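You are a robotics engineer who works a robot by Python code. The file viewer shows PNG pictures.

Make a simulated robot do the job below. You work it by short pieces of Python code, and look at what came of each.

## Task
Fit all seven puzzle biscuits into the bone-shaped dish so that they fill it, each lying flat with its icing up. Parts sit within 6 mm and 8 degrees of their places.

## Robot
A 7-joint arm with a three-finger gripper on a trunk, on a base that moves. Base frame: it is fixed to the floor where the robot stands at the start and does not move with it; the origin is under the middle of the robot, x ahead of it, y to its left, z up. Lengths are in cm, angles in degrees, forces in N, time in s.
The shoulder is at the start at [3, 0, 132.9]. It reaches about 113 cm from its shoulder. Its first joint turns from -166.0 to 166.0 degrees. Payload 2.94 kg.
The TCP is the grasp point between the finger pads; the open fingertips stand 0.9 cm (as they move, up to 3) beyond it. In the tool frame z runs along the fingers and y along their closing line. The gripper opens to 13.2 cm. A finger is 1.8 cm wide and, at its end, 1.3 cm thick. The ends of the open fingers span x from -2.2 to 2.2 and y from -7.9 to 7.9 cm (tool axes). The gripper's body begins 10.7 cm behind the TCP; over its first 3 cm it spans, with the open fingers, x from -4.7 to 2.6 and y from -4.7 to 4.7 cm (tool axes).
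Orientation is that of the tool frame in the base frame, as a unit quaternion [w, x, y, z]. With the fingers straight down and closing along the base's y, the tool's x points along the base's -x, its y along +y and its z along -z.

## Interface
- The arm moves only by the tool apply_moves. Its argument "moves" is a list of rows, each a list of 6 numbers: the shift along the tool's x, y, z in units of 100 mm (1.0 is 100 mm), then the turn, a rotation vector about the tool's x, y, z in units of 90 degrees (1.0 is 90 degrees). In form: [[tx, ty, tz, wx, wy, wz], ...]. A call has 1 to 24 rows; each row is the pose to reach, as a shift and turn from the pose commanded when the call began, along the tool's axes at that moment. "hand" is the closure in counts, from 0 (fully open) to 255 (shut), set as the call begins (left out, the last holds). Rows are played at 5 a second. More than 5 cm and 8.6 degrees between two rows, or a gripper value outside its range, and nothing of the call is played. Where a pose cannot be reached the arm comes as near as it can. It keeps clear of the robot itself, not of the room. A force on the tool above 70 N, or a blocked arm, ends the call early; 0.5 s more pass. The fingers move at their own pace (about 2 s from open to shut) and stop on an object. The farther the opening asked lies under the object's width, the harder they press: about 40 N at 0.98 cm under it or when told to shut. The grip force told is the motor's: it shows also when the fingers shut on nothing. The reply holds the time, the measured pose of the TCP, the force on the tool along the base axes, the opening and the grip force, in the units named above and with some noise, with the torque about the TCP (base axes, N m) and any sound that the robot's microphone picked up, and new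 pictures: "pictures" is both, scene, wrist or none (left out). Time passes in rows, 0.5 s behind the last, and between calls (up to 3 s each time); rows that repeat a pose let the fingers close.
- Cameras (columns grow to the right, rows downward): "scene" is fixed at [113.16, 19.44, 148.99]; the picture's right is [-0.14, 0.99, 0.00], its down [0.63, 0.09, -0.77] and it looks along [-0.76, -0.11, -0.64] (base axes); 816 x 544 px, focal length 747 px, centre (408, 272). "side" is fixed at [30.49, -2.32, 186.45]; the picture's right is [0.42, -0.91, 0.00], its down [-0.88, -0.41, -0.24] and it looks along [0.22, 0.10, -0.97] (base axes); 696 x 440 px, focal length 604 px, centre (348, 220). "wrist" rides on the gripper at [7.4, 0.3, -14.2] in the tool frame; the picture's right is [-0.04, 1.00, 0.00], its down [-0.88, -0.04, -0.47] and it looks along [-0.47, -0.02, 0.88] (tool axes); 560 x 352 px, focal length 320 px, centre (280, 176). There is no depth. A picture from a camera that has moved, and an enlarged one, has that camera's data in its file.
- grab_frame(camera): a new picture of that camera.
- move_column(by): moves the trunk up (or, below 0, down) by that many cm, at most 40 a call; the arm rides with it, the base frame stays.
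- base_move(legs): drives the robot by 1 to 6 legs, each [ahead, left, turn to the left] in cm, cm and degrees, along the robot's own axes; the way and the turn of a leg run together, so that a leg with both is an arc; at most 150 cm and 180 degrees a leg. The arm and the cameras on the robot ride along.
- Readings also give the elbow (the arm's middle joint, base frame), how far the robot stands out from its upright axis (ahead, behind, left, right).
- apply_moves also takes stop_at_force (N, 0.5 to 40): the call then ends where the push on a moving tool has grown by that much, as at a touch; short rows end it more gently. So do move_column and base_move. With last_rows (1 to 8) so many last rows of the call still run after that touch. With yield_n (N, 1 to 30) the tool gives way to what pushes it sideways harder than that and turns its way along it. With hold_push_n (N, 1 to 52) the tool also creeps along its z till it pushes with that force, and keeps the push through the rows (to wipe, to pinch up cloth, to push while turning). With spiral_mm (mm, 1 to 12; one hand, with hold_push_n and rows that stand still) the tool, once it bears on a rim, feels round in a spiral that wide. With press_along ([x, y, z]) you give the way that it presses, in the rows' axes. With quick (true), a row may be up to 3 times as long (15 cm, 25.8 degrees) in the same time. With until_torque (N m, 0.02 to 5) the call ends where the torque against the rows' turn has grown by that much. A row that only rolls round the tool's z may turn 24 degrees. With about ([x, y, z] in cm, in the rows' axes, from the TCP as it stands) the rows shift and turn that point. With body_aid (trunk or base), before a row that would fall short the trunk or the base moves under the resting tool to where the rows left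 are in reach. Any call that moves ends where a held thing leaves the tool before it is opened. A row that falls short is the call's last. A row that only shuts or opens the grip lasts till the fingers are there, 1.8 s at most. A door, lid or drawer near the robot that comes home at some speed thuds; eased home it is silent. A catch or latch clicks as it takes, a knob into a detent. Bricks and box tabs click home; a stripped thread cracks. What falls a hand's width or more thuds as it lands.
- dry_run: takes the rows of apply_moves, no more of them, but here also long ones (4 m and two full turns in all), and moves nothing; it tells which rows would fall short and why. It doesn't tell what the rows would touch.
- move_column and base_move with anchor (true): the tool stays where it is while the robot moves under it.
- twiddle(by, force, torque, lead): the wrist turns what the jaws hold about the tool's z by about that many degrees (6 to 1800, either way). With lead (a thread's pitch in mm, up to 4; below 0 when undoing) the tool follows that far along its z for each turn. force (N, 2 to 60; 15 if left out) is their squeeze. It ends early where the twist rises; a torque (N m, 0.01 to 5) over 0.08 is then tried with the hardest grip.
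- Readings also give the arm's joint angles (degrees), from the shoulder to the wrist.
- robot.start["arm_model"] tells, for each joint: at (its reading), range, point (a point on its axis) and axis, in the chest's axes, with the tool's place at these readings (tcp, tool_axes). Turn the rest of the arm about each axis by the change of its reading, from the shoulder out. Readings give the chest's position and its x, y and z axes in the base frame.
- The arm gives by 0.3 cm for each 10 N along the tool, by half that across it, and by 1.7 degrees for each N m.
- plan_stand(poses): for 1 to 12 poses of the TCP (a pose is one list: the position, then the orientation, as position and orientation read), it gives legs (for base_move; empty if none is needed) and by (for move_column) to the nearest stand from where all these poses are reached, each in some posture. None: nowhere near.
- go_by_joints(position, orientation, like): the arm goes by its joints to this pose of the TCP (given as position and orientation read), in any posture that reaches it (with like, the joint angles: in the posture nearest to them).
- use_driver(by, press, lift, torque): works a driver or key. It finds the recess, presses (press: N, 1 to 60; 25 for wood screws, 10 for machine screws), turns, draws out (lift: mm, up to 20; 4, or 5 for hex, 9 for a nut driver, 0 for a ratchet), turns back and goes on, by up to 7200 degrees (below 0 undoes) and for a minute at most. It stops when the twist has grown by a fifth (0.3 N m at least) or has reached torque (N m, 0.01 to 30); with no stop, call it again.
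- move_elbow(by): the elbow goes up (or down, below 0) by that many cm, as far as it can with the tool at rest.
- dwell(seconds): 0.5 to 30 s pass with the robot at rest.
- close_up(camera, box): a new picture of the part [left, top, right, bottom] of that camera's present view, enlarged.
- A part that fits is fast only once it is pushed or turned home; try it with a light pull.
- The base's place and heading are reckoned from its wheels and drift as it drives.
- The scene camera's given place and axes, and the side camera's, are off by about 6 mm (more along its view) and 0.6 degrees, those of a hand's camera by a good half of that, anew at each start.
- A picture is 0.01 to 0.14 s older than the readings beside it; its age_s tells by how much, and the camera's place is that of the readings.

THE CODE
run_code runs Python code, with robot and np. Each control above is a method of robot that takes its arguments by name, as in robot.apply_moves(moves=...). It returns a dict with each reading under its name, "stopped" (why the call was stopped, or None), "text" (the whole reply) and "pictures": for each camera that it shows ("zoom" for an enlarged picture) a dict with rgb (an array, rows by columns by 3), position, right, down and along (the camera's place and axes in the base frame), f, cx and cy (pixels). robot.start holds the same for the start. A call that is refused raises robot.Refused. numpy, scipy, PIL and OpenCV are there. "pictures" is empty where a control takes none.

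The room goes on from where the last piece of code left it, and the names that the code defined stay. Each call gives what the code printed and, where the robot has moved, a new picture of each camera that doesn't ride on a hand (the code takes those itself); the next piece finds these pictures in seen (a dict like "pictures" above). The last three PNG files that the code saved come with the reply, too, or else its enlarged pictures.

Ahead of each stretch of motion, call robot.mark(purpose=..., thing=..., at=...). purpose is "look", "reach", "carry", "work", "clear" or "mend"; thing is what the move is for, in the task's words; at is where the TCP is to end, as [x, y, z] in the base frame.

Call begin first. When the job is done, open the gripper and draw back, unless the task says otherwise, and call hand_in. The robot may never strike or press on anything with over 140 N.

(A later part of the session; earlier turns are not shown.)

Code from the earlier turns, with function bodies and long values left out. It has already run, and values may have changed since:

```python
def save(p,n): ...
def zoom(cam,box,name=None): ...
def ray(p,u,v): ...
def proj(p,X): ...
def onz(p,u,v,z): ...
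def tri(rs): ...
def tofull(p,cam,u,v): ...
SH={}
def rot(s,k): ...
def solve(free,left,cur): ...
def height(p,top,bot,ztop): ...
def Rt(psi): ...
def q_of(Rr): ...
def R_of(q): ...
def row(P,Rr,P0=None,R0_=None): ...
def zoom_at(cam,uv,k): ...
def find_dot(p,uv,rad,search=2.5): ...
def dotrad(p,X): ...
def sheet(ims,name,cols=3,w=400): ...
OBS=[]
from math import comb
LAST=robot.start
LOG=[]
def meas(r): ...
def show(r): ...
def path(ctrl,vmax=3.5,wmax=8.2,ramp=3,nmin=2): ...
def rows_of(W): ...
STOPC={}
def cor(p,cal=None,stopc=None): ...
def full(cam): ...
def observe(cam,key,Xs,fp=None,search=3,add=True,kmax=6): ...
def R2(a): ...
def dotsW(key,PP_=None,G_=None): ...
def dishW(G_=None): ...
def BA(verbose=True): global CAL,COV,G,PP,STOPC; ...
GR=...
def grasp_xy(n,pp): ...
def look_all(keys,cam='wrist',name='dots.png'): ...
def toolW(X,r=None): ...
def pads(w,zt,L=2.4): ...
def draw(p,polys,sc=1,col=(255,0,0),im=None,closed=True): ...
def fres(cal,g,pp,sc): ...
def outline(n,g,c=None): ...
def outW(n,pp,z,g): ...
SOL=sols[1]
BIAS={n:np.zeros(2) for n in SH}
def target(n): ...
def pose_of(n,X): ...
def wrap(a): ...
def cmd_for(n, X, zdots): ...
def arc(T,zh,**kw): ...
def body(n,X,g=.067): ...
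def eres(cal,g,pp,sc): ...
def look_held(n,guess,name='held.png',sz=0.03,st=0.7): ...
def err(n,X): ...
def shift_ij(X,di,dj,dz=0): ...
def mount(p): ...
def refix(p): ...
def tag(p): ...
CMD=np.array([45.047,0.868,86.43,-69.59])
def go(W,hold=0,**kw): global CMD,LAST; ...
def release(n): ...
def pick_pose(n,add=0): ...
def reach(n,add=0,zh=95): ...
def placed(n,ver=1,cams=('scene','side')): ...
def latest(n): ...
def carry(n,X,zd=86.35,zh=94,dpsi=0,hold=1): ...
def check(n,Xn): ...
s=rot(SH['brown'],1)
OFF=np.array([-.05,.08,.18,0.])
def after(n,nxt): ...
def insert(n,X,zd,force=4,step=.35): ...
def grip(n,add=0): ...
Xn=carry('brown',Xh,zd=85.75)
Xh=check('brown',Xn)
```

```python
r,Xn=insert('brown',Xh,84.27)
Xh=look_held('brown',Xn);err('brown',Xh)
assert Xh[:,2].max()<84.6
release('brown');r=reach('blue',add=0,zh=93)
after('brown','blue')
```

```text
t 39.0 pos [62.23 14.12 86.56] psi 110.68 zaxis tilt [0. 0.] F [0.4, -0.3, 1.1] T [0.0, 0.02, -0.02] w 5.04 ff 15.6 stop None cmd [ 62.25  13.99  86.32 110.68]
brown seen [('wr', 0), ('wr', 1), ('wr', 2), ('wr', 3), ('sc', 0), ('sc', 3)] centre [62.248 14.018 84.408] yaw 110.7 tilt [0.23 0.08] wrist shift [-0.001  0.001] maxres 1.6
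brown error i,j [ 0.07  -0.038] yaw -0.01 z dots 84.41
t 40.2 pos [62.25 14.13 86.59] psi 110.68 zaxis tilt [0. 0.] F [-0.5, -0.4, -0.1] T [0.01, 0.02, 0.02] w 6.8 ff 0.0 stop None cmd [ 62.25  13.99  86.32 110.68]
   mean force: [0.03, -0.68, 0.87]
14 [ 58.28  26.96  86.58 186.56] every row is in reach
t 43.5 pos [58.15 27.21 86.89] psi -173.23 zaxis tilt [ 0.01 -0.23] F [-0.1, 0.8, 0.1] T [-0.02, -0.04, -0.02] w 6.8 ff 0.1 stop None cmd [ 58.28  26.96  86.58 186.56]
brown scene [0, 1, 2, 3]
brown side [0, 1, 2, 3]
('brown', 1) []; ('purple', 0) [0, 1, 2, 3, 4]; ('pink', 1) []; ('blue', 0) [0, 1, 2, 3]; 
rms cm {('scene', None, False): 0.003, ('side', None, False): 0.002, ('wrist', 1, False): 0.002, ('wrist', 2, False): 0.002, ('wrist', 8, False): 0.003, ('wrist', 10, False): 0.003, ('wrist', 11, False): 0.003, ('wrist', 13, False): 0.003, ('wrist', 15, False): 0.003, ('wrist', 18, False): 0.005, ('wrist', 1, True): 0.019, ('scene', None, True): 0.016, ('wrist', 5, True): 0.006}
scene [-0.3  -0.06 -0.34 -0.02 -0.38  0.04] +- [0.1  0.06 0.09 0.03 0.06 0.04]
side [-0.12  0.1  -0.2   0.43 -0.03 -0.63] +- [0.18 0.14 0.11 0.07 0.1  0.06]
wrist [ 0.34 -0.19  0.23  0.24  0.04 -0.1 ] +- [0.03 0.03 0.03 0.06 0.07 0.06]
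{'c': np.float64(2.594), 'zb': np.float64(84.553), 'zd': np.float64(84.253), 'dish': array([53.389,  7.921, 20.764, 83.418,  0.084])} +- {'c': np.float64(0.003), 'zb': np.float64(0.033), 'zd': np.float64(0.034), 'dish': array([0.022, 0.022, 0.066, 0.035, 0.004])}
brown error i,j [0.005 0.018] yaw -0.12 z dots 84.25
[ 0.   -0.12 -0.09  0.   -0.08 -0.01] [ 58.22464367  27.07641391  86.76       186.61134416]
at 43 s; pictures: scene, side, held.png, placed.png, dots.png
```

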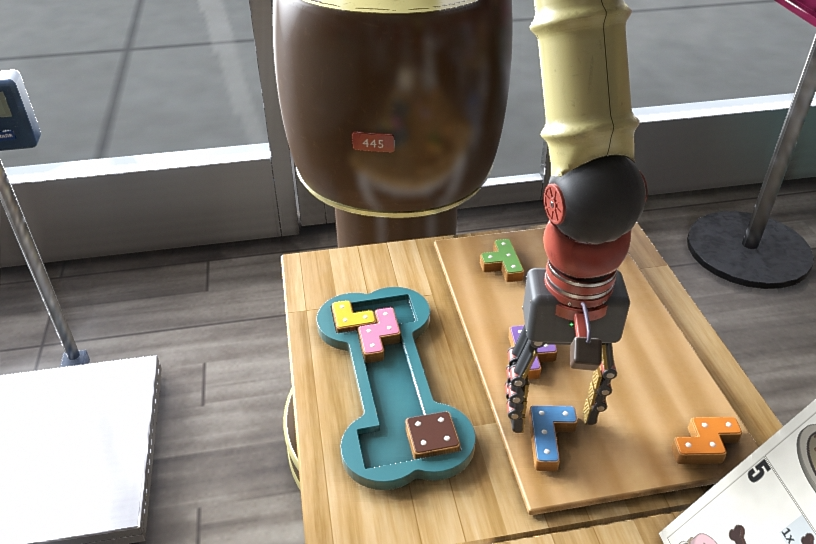

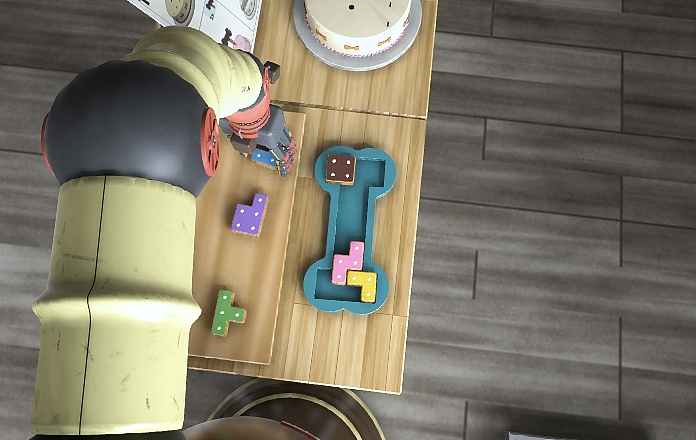

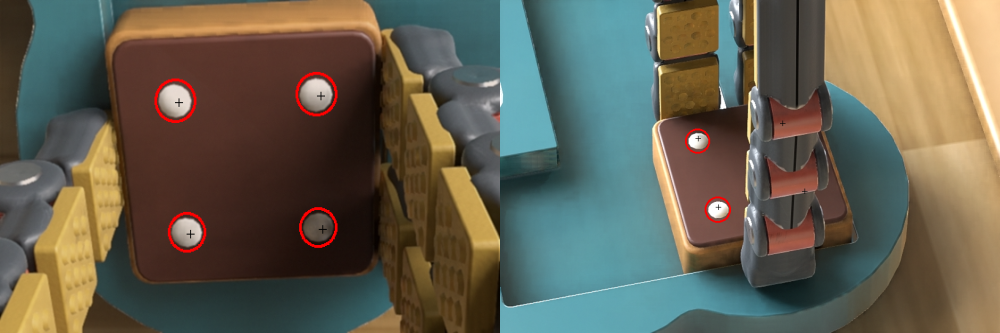

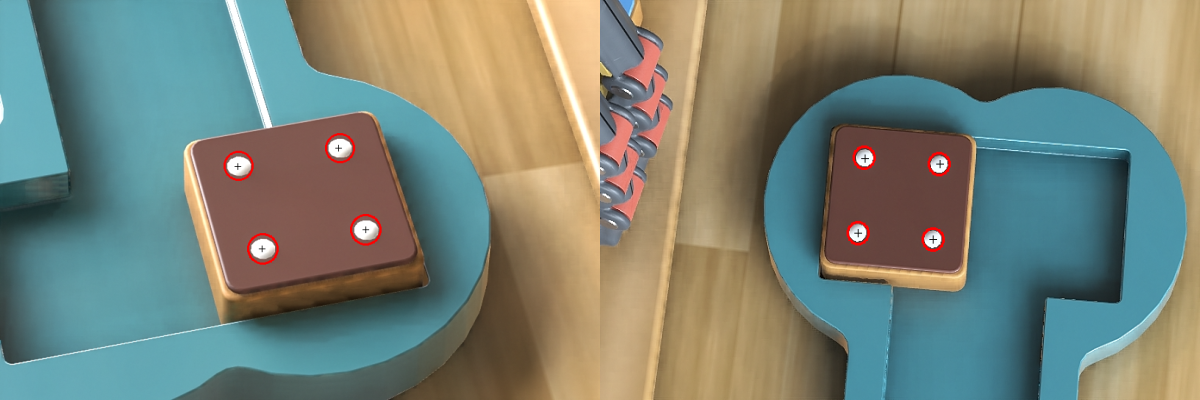

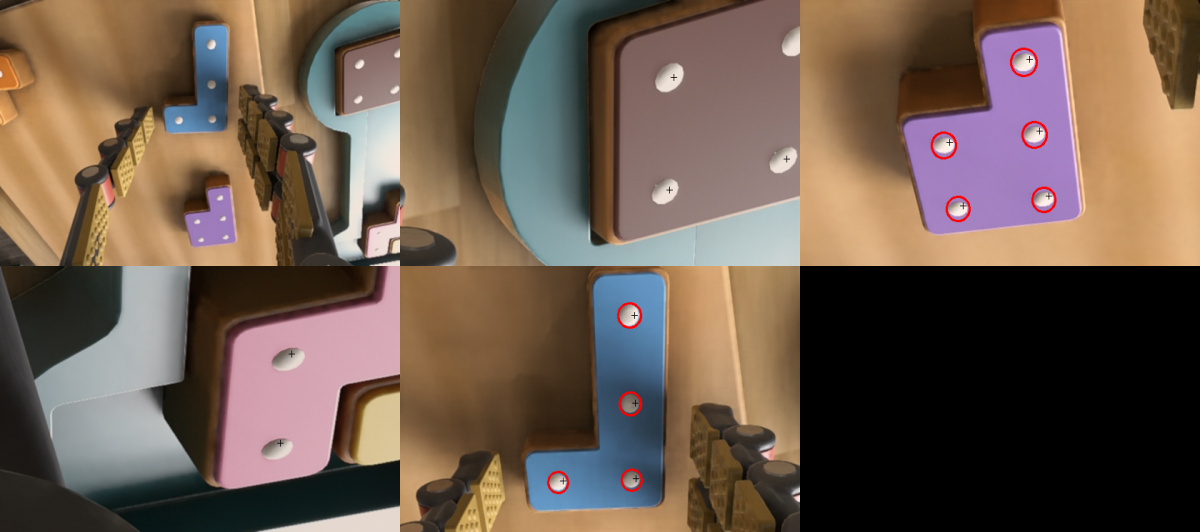

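```python
BIAS['blue']=np.array([.005,0.])
Xh=grip('blue')
Xn=carry('blue',Xh,zd=86.4,zh=94.5)
Xh=check('blue',Xn)
```

```text
t 44.6 pos [58.34 27.1  86.82] psi -173.35 zaxis tilt [-0.22 -0.24] F [-1.0, -0.2, 0.5] T [0.01, 0.01, 0.01] w 5.02 ff 15.6 stop None cmd [ 58.28  26.96  86.58 186.56]
   mean force: [-0.33, 0.1, 0.22]
blue seen [('wr', 0), ('wr', 1), ('wr', 2), ('wr', 3), ('sc', 0), ('sc', 2), ('sc', 3), ('si', 0)] centre [60.118 26.626 84.556] yaw -83.36 tilt [-0.16  0.2 ] wrist shift [-0.019 -0.104] maxres 5.6
moved [ 0.005 -0.016  0.003]
15 [ 42.38   7.68  88.42 110.68] every row is in reach
t 48.1 pos [42.22  7.8  88.51] psi 110.78 zaxis tilt [-0.16 -0.03] F [0.3, 0.2, 0.1] T [0.03, -0.01, 0.0] w 5.02 ff 16.2 stop None cmd [ 42.38   7.68  88.42 110.68]
('green', 0) [1, 2, 3]; ('yellow', 1) [0]; ('purple', 0) [0, 1, 4]; ('pink', 1) [0, 1, 2, 3]; 
stop corr [ 0.04 -0.02  0.03 -0.   -0.1  -0.03]
blue seen [('wr', 0), ('wr', 1), ('wr', 2), ('wr', 3), ('sc', 2), ('sc', 3), ('si', 2), ('si', 3)] centre [42.31   5.785 86.355] yaw -159.24 tilt [-0.04 -0.41] wrist shift [0.006 0.001] maxres 0.8
blue error i,j [-0.089 -0.019] yaw 0.02 z dots 86.36
at 48 s; pictures: scene, side, dots.png, held.png, ov.png
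```

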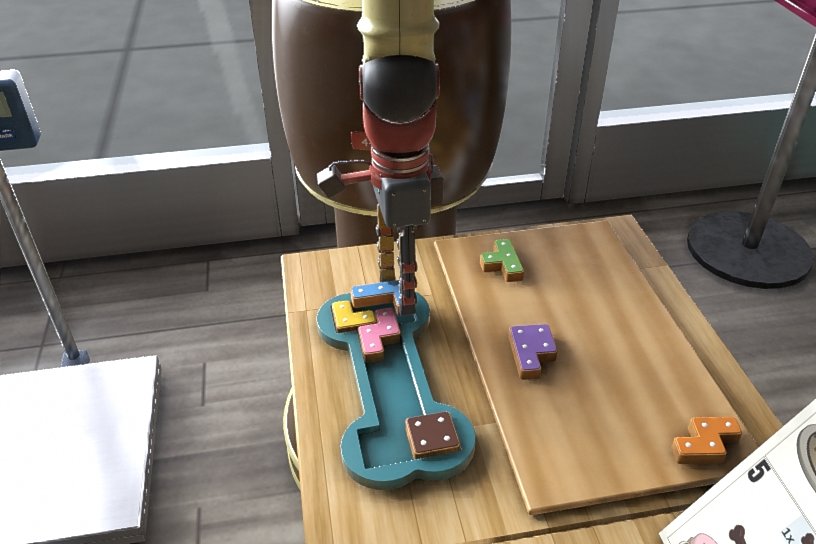

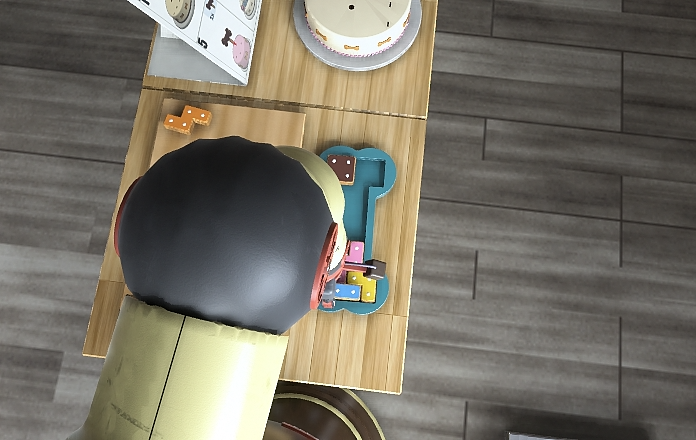

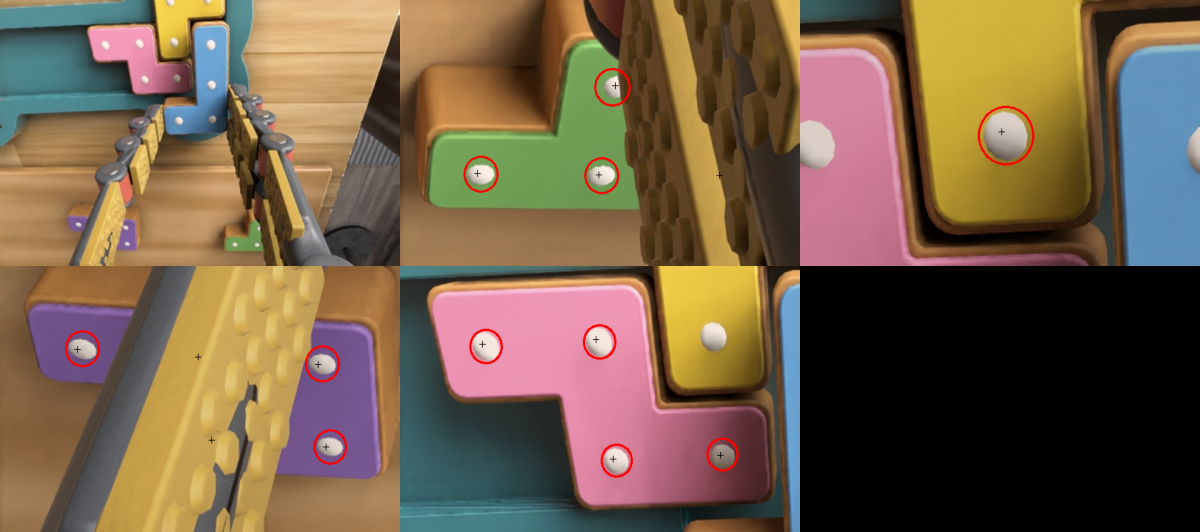

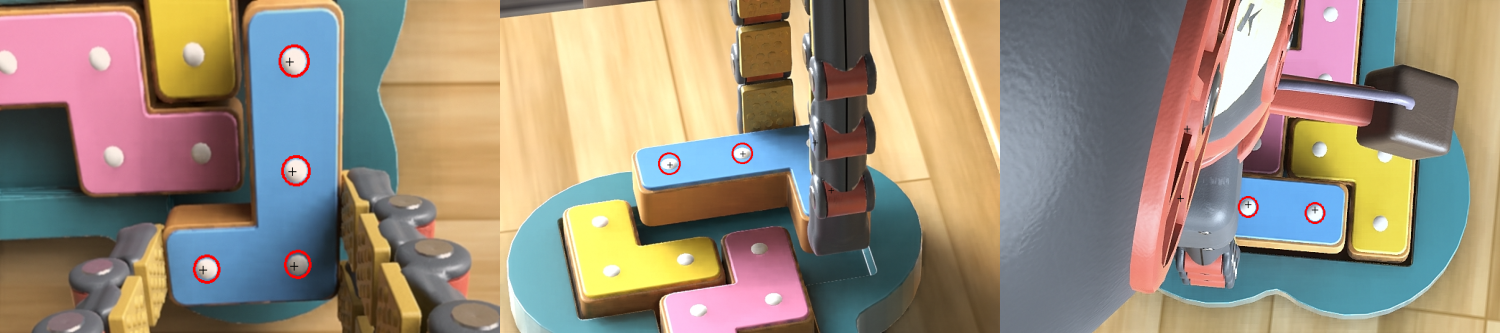

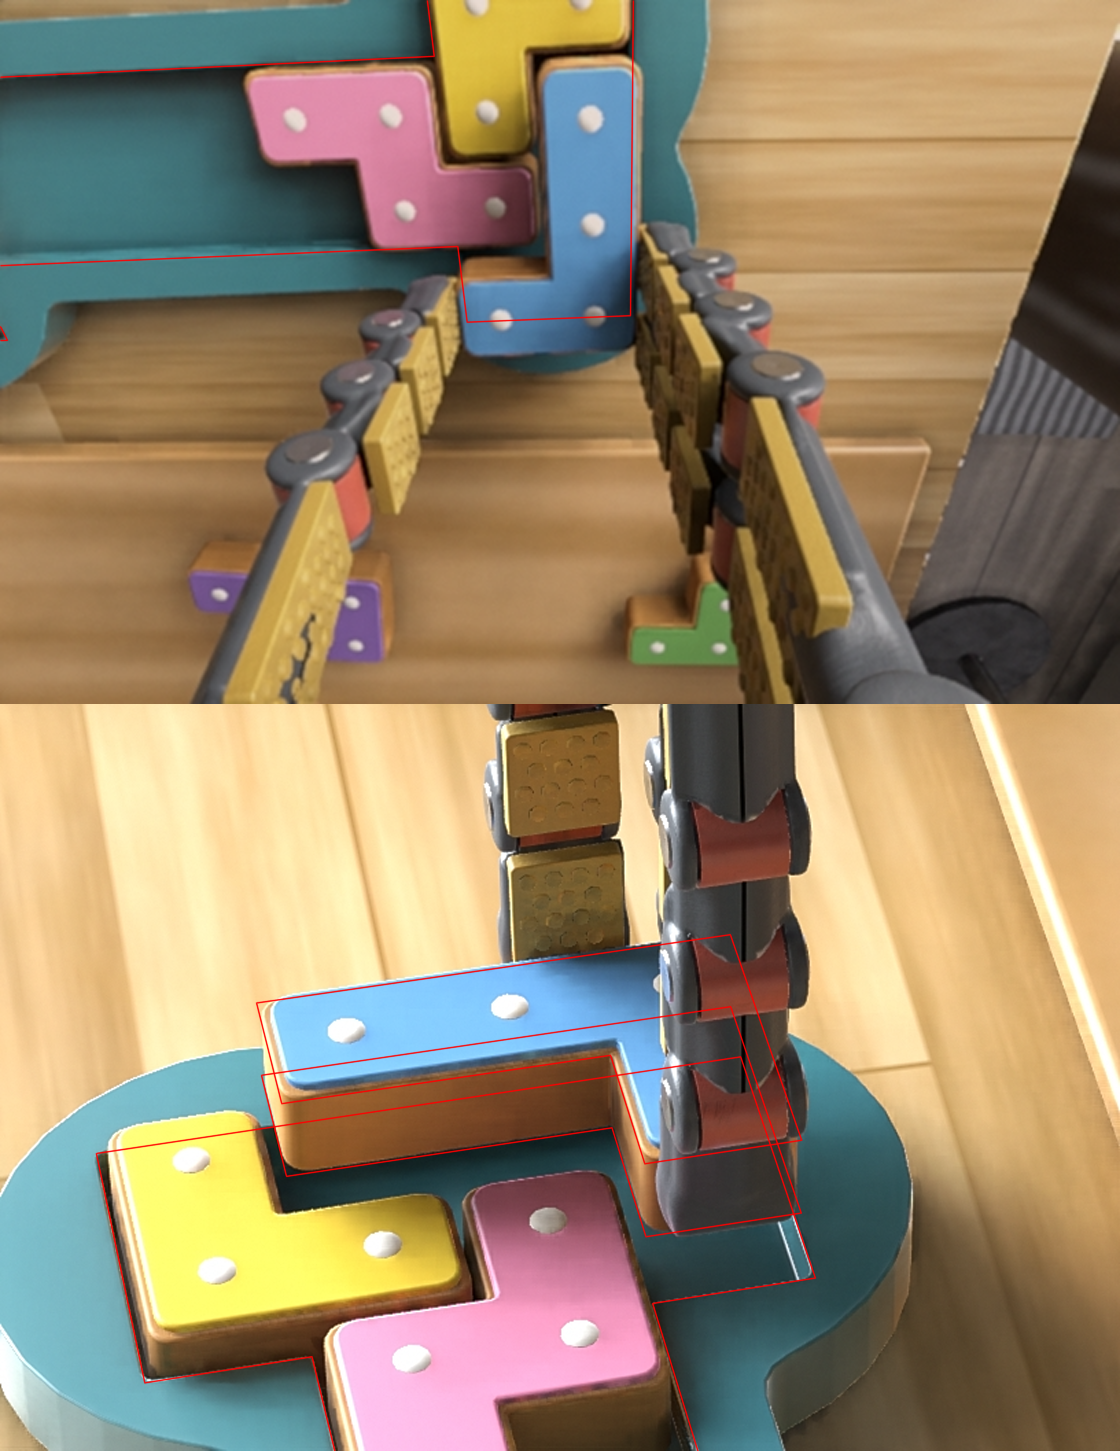

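```python
def prune(th=0.03):
    k=[]
    for o in OBS:
        c=cor(o[0]);X=dotsW(o[1])[o[2]];e=np.linalg.norm(proj(c,X)-o[3])*((X-c['position'])@c['along'])/c['f']
        if e<th:k.append(o)
        else: print('drop',o[0]['cam'],o[0].get('stop'),o[1],o[2],round(e,3))
    OBS[:]=k
prune()
r,Xn=insert('blue',Xh,84.27)
Xh=look_held('blue',Xn,sz=.08);err('blue',Xh)
assert Xh[:,2].max()<84.6
release('blue');r=reach('purple',zh=93)
after('blue','purple');prune()
```

```text
drop wrist 20 ('green', 0) 3 0.096
drop wrist 20 ('pink', 1) 0 0.04
t 50.0 pos [42.44  7.96 86.51] psi 110.78 zaxis tilt [-0.09  0.07] F [0.4, 0.3, -0.6] T [0.01, -0.04, 0.0] w 5.02 ff 15.9 stop None cmd [ 42.46   7.73  86.34 110.66]
blue seen [('wr', 0), ('wr', 1), ('wr', 2), ('wr', 3), ('sc', 2), ('sc', 3), ('si', 2), ('si', 3)] centre [42.466  5.901 84.365] yaw -159.2 tilt [-0.49 -0.3 ] wrist shift [-0.039  0.036] maxres 1.1
blue error i,j [0.097 0.034] yaw 0.06 z dots 84.36
t 51.1 pos [42.45  7.94 86.46] psi 110.78 zaxis tilt [-0.07 -0.09] F [-0.6, -0.1, -0.3] T [0.03, 0.04, 0.01] w 6.83 ff 0.1 stop None cmd [ 42.46   7.73  86.34 110.66]
   mean force: [-0.08, 0.24, 0.36]
11 [ 46.38  25.71  86.58 103.28] every row is in reach
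t 53.9 pos [46.32 25.83 86.76] psi 103.33 zaxis tilt [-0.14 -0.18] F [-0.3, 0.0, 0.2] T [0.01, 0.0, 0.02] w 6.83 ff 0.1 stop None cmd [ 46.38  25.71  86.58 103.28]
blue scene [0, 1, 2, 3]
blue side [0, 1, 2, 3]
('green', 0) [2]; ('purple', 0) [0, 1, 2, 3, 4]; ('orange', 0) []; 
rms cm {('scene', None, False): 0.003, ('side', None, False): 0.002, ('wrist', 1, False): 0.001, ('wrist', 2, False): 0.001, ('wrist', 8, False): 0.003, ('wrist', 10, False): 0.003, ('wrist', 11, False): 0.003, ('wrist', 13, False): 0.003, ('wrist', 15, False): 0.002, ('wrist', 18, False): 0.006, ('wrist', 20, False): 0.002, ('wrist', 23, False): 0.002, ('wrist', 1, True): 0.019, ('scene', None, True): 0.016, ('wrist', 5, True): 0.006}
scene [-0.32 -0.06 -0.32 -0.01 -0.37  0.05] +- [0.09 0.06 0.09 0.03 0.06 0.04]
side [-0.14  0.12 -0.2   0.43 -0.02 -0.61] +- [0.17 0.13 0.1  0.07 0.09 0.06]
wrist [ 0.35 -0.2   0.22  0.23 -0.01 -0.1 ] +- [0.02 0.02 0.03 0.06 0.06 0.06]
{'c': np.float64(2.594), 'zb': np.float64(84.556), 'zd': np.float64(84.255), 'dish': array([53.378,  7.918, 20.75 , 83.423,  0.084])} +- {'c': np.float64(0.003), 'zb': np.float64(0.032), 'zd': np.float64(0.033), 'dish': array([0.021, 0.02 , 0.064, 0.034, 0.004])}
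blue error i,j [0.081 0.036] yaw 0.17 z dots 84.25
[ 0.02  0.01 -0.02  0.01 -0.03  0.01] [ 46.32261021  25.78771751  86.76       103.29630174]
at 54 s; pictures: scene, side, held.png, placed.png, dots.png
```

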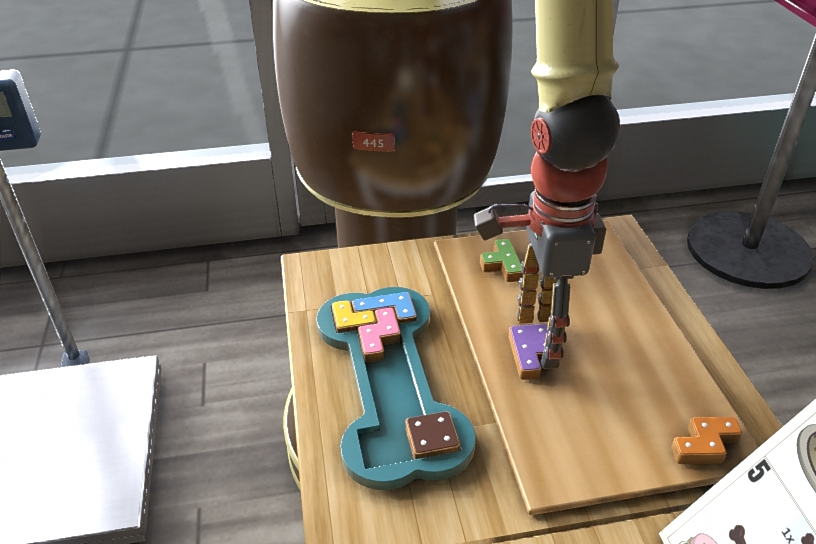

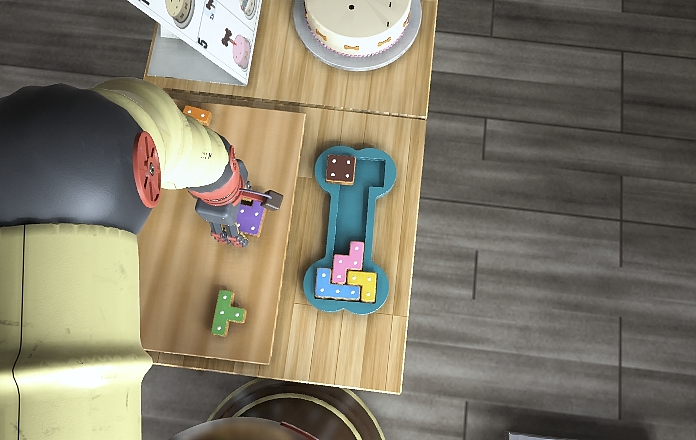

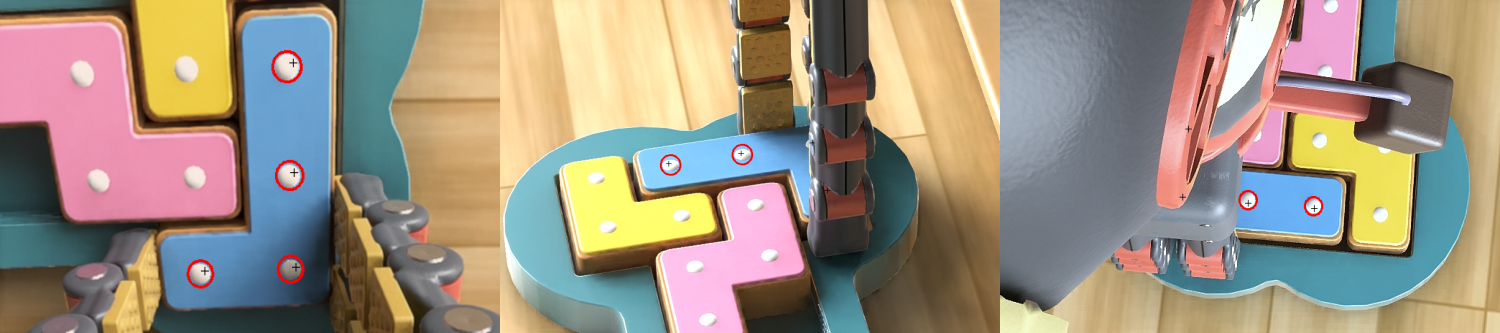

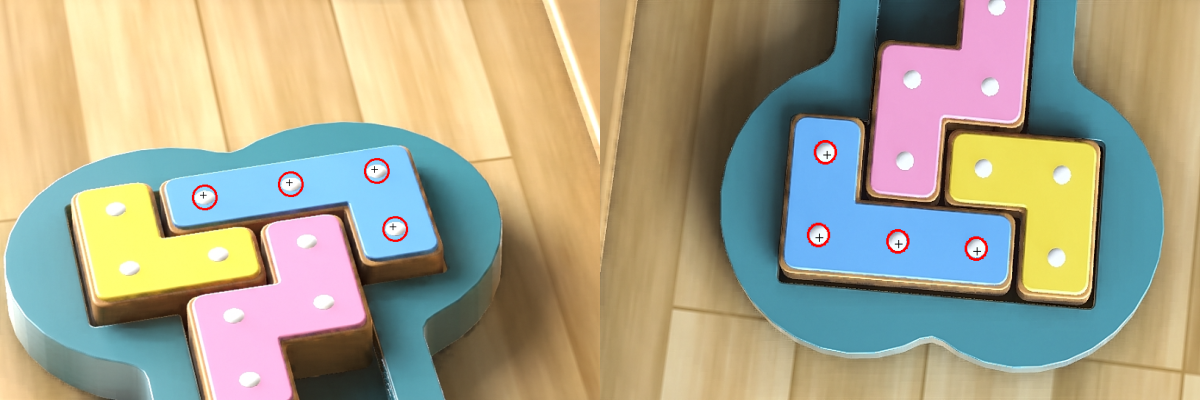

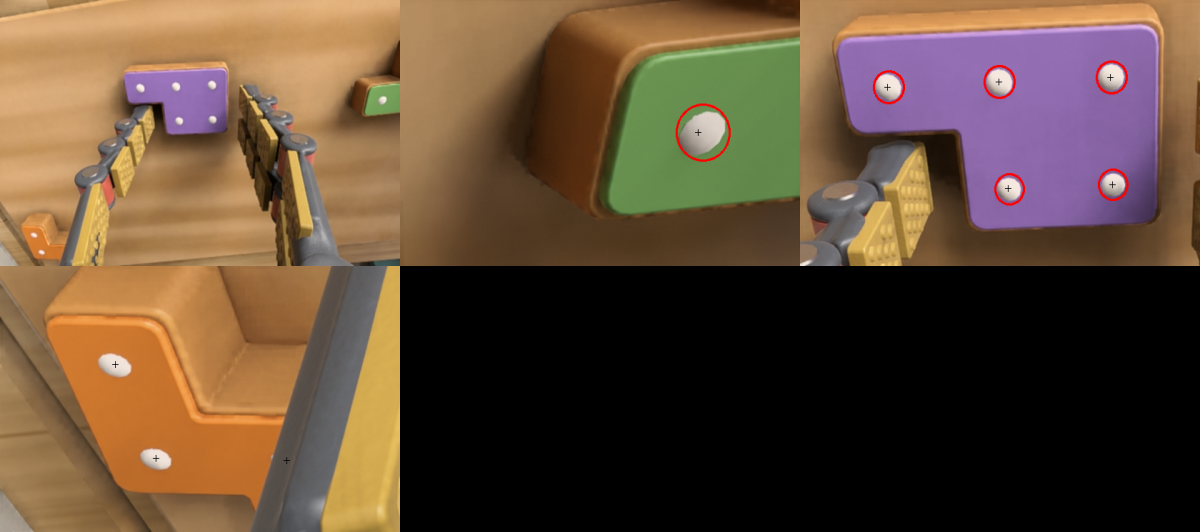

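```python
BIAS['purple']=np.array([.03,-.0])
Xh=grip('purple')
T,Xn=cmd_for('purple',Xh,86.4);print(T)
N=24;k=np.arange(N)+.5
v=np.minimum(1,np.minimum(k,N-k)/3);v[0]=0;u=np.cumsum(v)/v.sum()
C=np.array([CMD[:3],[*CMD[:2],93],[*CMD[:2],93],[*T[:2],93],[*T[:2],93],T[:3]]);t=np.linspace(0,1,600)
B=sum(comb(5,i)*((1-t)**(5-i)*t**i)[:,None]*C[i] for i in range(6));s=np.r_[0,np.cumsum(np.linalg.norm(np.diff(B,axis=0),axis=1))]
v2=np.minimum(1,np.minimum(k,N-k)/2);u2=np.cumsum(v2)/v2.sum()*s[-1]
W=np.c_[np.stack([np.interp(u2,s,B[:,i]) for i in range(3)],1),CMD[3]+u*(T[3]-CMD[3])]
print(np.abs(np.diff(W[:,3])).max(),robot.dry_run(moves=rows_of(W))['text'])
robot.mark(purpose='carry',thing='purple biscuit',at=[float(T[0]+OFF[0]),float(T[1]+OFF[1]),86.55])
go(W)
Xh=check('purple',Xn);prune()
```

```text
t 55.1 pos [46.33 25.84 86.79] psi 103.33 zaxis tilt [-0.14 -0.18] F [1.2, -0.5, -0.6] T [-0.02, 0.0, 0.01] w 5.02 ff 15.7 stop None cmd [ 46.38  25.71  86.58 103.28]
   mean force: [0.17, -0.17, 0.22]
purple seen [('wr', 0), ('wr', 1), ('wr', 2), ('wr', 3), ('wr', 4), ('sc', 0), ('sc', 1), ('sc', 2), ('sc', 4), ('si', 0), ('si', 2), ('si', 3)] centre [47.433 24.576 84.55 ] yaw 103.31 tilt [-0.01 -0.06] wrist shift [ 0.024 -0.019] maxres 2.4
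moved [ 0.023  0.007 -0.006]
[ 64.51291447   8.00490616  88.42972234 -69.27696011]
8.282961646431033 every row is in reach
t 60.4 pos [64.51  8.17 88.54] psi -69.38 zaxis tilt [-0.1  -0.35] F [0.1, 0.2, -1.4] T [-0.01, -0.01, -0.02] w 5.02 ff 15.8 stop None cmd [ 64.51   8.    88.43 -69.28]
('brown', 1) [0, 3]; ('pink', 1) [3]; 
stop corr [-0.1  -0.05  0.01 -0.02  0.05  0.04]
purple seen [('wr', 0), ('wr', 1), ('wr', 2), ('wr', 3), ('wr', 4)] centre [63.133  9.22  86.385] yaw -69.3 tilt [-0.28 -0.33] wrist shift [ 0.    -0.007] maxres 2.9
purple error i,j [-0.08   0.087] yaw -0.11 z dots 86.38
at 60 s; pictures: scene, side, dots.png, held.png, ov.png
```

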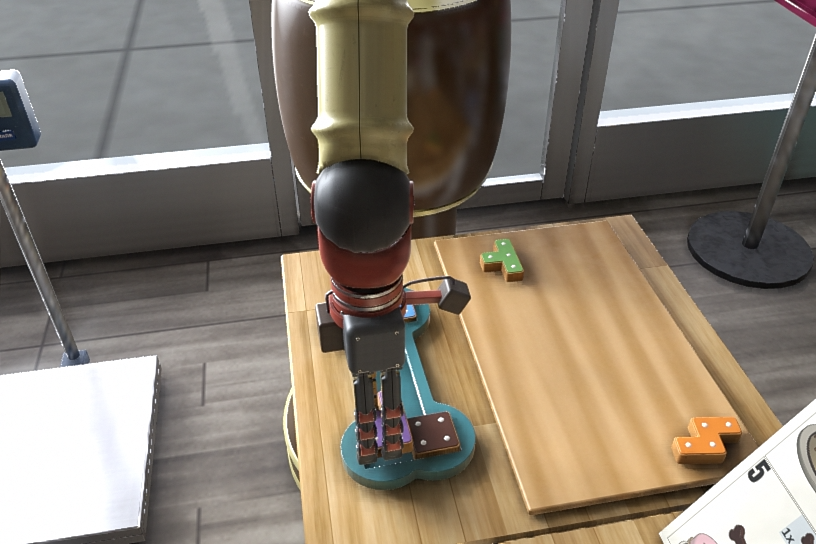

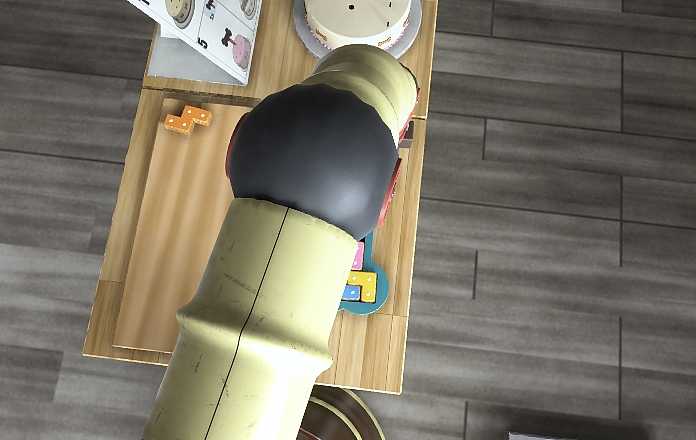

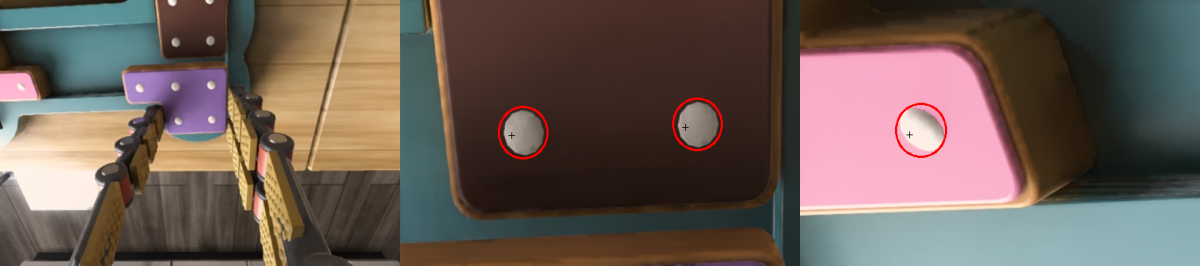

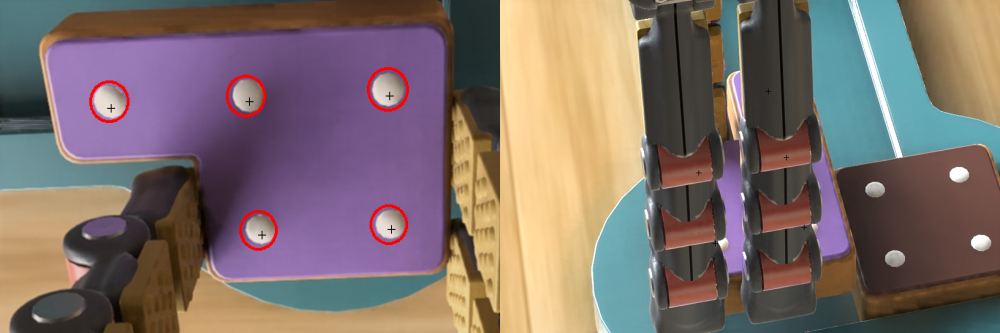

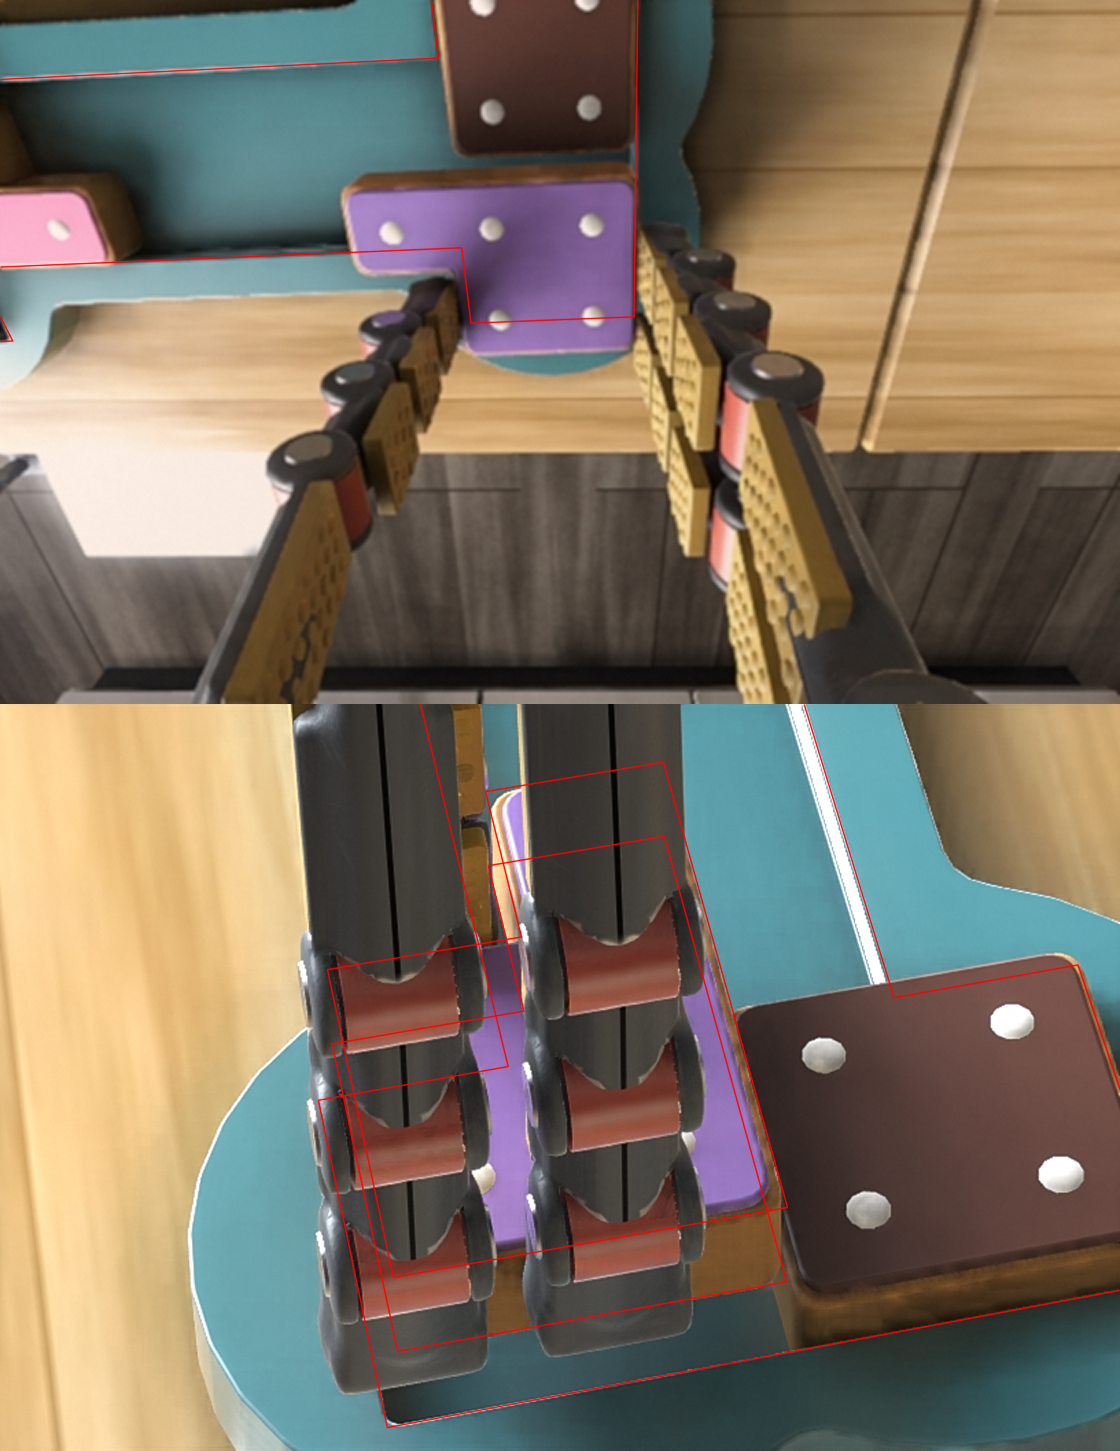

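```python
r,Xn=insert('purple',shift_ij(Xh,.04,-.03),84.27)
look_all([('brown',1),('pink',1)]);BA(0)
Xh=look_held('purple',Xn,sz=.08);err('purple',Xh)
assert Xh[:,2].max()<84.6
GR['orange']=((1,.5),(.1,0),90)
release('purple');r=reach('orange',zh=94)
after('purple','orange');prune()
```

```text
t 62.4 pos [64.54  8.06 86.57] psi -69.38 zaxis tilt [ 0.03 -0.16] F [-0.9, 0.6, 1.4] T [0.14, -0.02, 0.07] w 5.02 ff 15.5 stop None cmd [ 64.57   7.97  86.32 -69.17]
('brown', 1) [0, 3]; 
purple seen [('wr', 0), ('wr', 1), ('wr', 2), ('wr', 3), ('wr', 4)] centre [63.228  9.183 84.38 ] yaw -69.1 tilt [-0.42 -0.35] wrist shift [ 0.    -0.002] maxres 2.2
purple error i,j [-0.009  0.029] yaw 0.1 z dots 84.38
t 63.6 pos [64.61  8.15 86.4 ] psi -69.22 zaxis tilt [ 0.03 -0.16] F [-0.3, 0.3, 0.2] T [0.01, 0.04, 0.0] w 6.79 ff 0.1 stop None cmd [ 64.57   7.97  86.32 -69.17]
   mean force: [-0.48, 0.14, 0.92]
16 [ 58.81  43.37  86.58 -80.6 ] every row is in reach
t 67.2 pos [58.72 43.43 86.68] psi -80.67 zaxis tilt [ 0.1  -0.24] F [-0.6, 0.1, 0.6] T [0.0, 0.03, -0.01] w 6.79 ff 0.0 stop None cmd [ 58.81  43.37  86.58 -80.6 ]
purple scene [0, 1, 2, 3, 4]
purple side [0, 1, 2, 3, 4]
('orange', 0) [0, 1, 2, 3]; 
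rms cm {('scene', None, False): 0.003, ('side', None, False): 0.002, ('wrist', 1, False): 0.002, ('wrist', 2, False): 0.001, ('wrist', 8, False): 0.003, ('wrist', 10, False): 0.003, ('wrist', 11, False): 0.003, ('wrist', 13, False): 0.003, ('wrist', 15, False): 0.002, ('wrist', 18, False): 0.005, ('wrist', 20, False): 0.002, ('wrist', 23, False): 0.001, ('wrist', 25, False): 0.004, ('wrist', 26, False): 0.003, ('wrist', 28, False): 0.003, ('wrist', 1, True): 0.02, ('scene', None, True): 0.016, ('wrist', 5, True): 0.006}
scene [-0.28 -0.04 -0.41 -0.01 -0.4   0.03] +- [0.07 0.05 0.07 0.03 0.05 0.04]
side [-0.16  0.12 -0.28  0.45 -0.   -0.65] +- [0.14 0.13 0.09 0.07 0.08 0.04]
wrist [ 0.34 -0.2   0.21  0.22  0.01 -0.13] +- [0.02 0.02 0.03 0.06 0.05 0.05]
{'c': np.float64(2.596), 'zb': np.float64(84.555), 'zd': np.float64(84.253), 'dish': array([53.405,  7.918, 20.78 , 83.417,  0.084])} +- {'c': np.float64(0.002), 'zb': np.float64(0.031), 'zd': np.float64(0.032), 'dish': array([0.018, 0.016, 0.053, 0.034, 0.004])}
purple error i,j [0.009 0.011] yaw 0.33 z dots 84.25
[-0.02  0.02 -0.02  0.01  0.01 -0.01] [ 58.76587874  43.43647707  86.76       -80.59392644]
at 67 s; pictures: scene, side, held.png, placed.png, dots.png
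```

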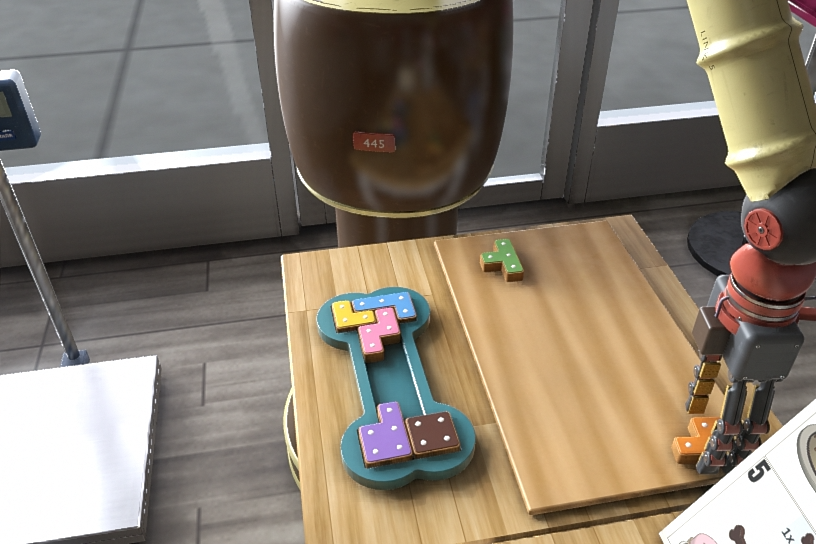

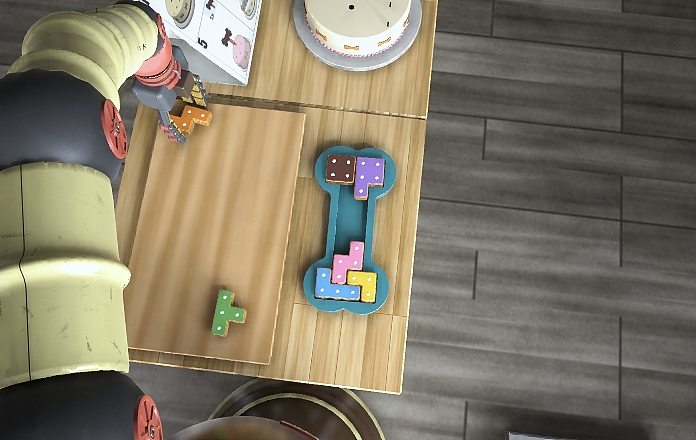

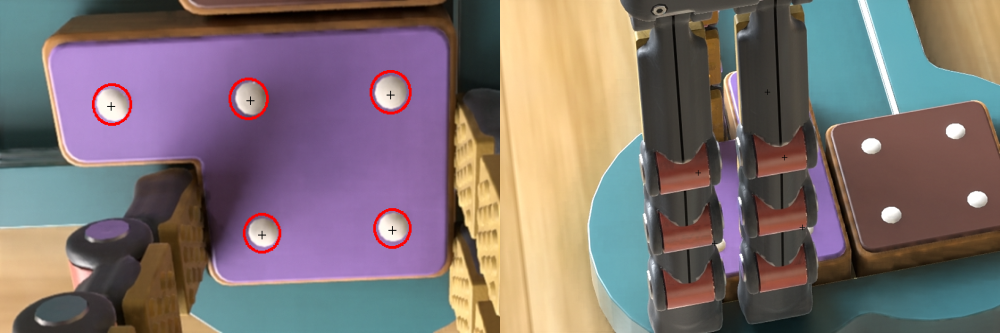

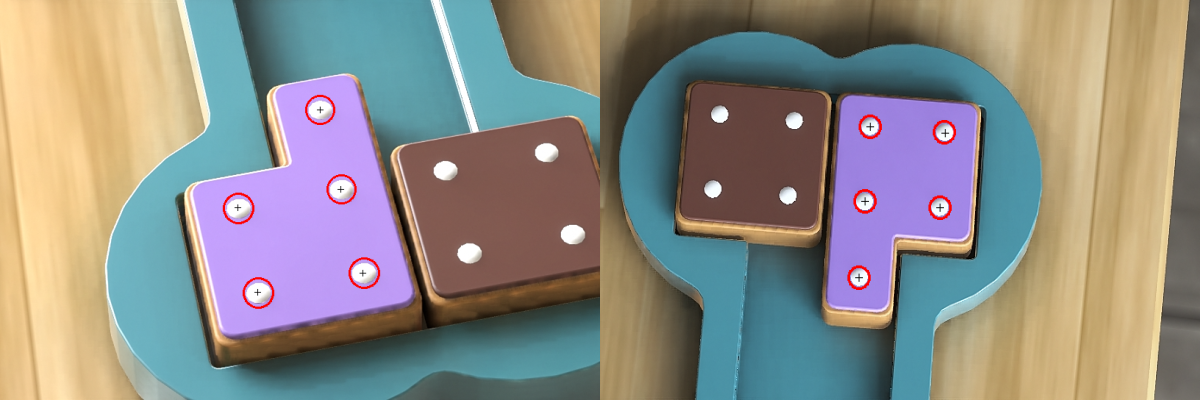

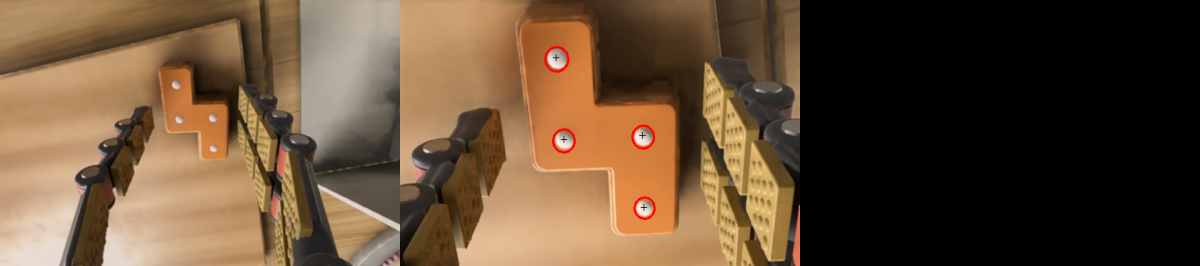

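```python
BIAS['orange']=np.array([.04,.0]);ZG=86.87
Xh=grip('orange');ZG=86.76
Xn=carry('orange',Xh,zd=86.4,zh=94.5)
Xh=check('orange',Xn);prune()
```

```text
t 68.1 pos [58.66 43.56 86.78] psi -80.67 zaxis tilt [ 0.01 -0.16] F [0.3, 0.6, -0.6] T [-0.03, 0.01, -0.02] w 5.03 ff 16.3 stop None cmd [ 58.82  43.36  86.69 -80.59]
   mean force: [-0.01, 0.05, 0.19]
orange seen [('wr', 0), ('wr', 1), ('wr', 2), ('wr', 3), ('sc', 1), ('sc', 3), ('si', 1), ('si', 2), ('si', 3)] centre [58.705 43.527 84.552] yaw -80.62 tilt [-0.1   0.02] wrist shift [-0.068 -0.086] maxres 1.5
moved [-0.044 -0.008 -0.003]
18 [57.21  9.31 88.54 20.81] every row is in reach
t 72.2 pos [57.24  9.47 88.74] psi 20.51 zaxis tilt [-0.21 -0.15] F [-0.1, -0.8, -0.5] T [-0.02, 0.01, 0.0] w 5.03 ff 16.4 stop None cmd [57.21  9.31 88.54 20.81]
('brown', 1) [2, 3]; ('purple', 1) [0, 1, 2, 3, 4]; 
stop corr [-0.08  0.04 -0.03 -0.01  0.07 -0.01]
orange seen [('wr', 0), ('wr', 1), ('wr', 2), ('wr', 3), ('sc', 0), ('sc', 1), ('sc', 2), ('sc', 3)] centre [57.001  9.434 86.495] yaw 20.58 tilt [-0.1   0.37] wrist shift [0.015 0.052] maxres 0.4
orange error i,j [-0.04   0.148] yaw -0.21 z dots 86.49
drop wrist 30 ('purple', 1) 4 0.058
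at 72 s; pictures: scene, side, dots.png, held.png, ov.png
```

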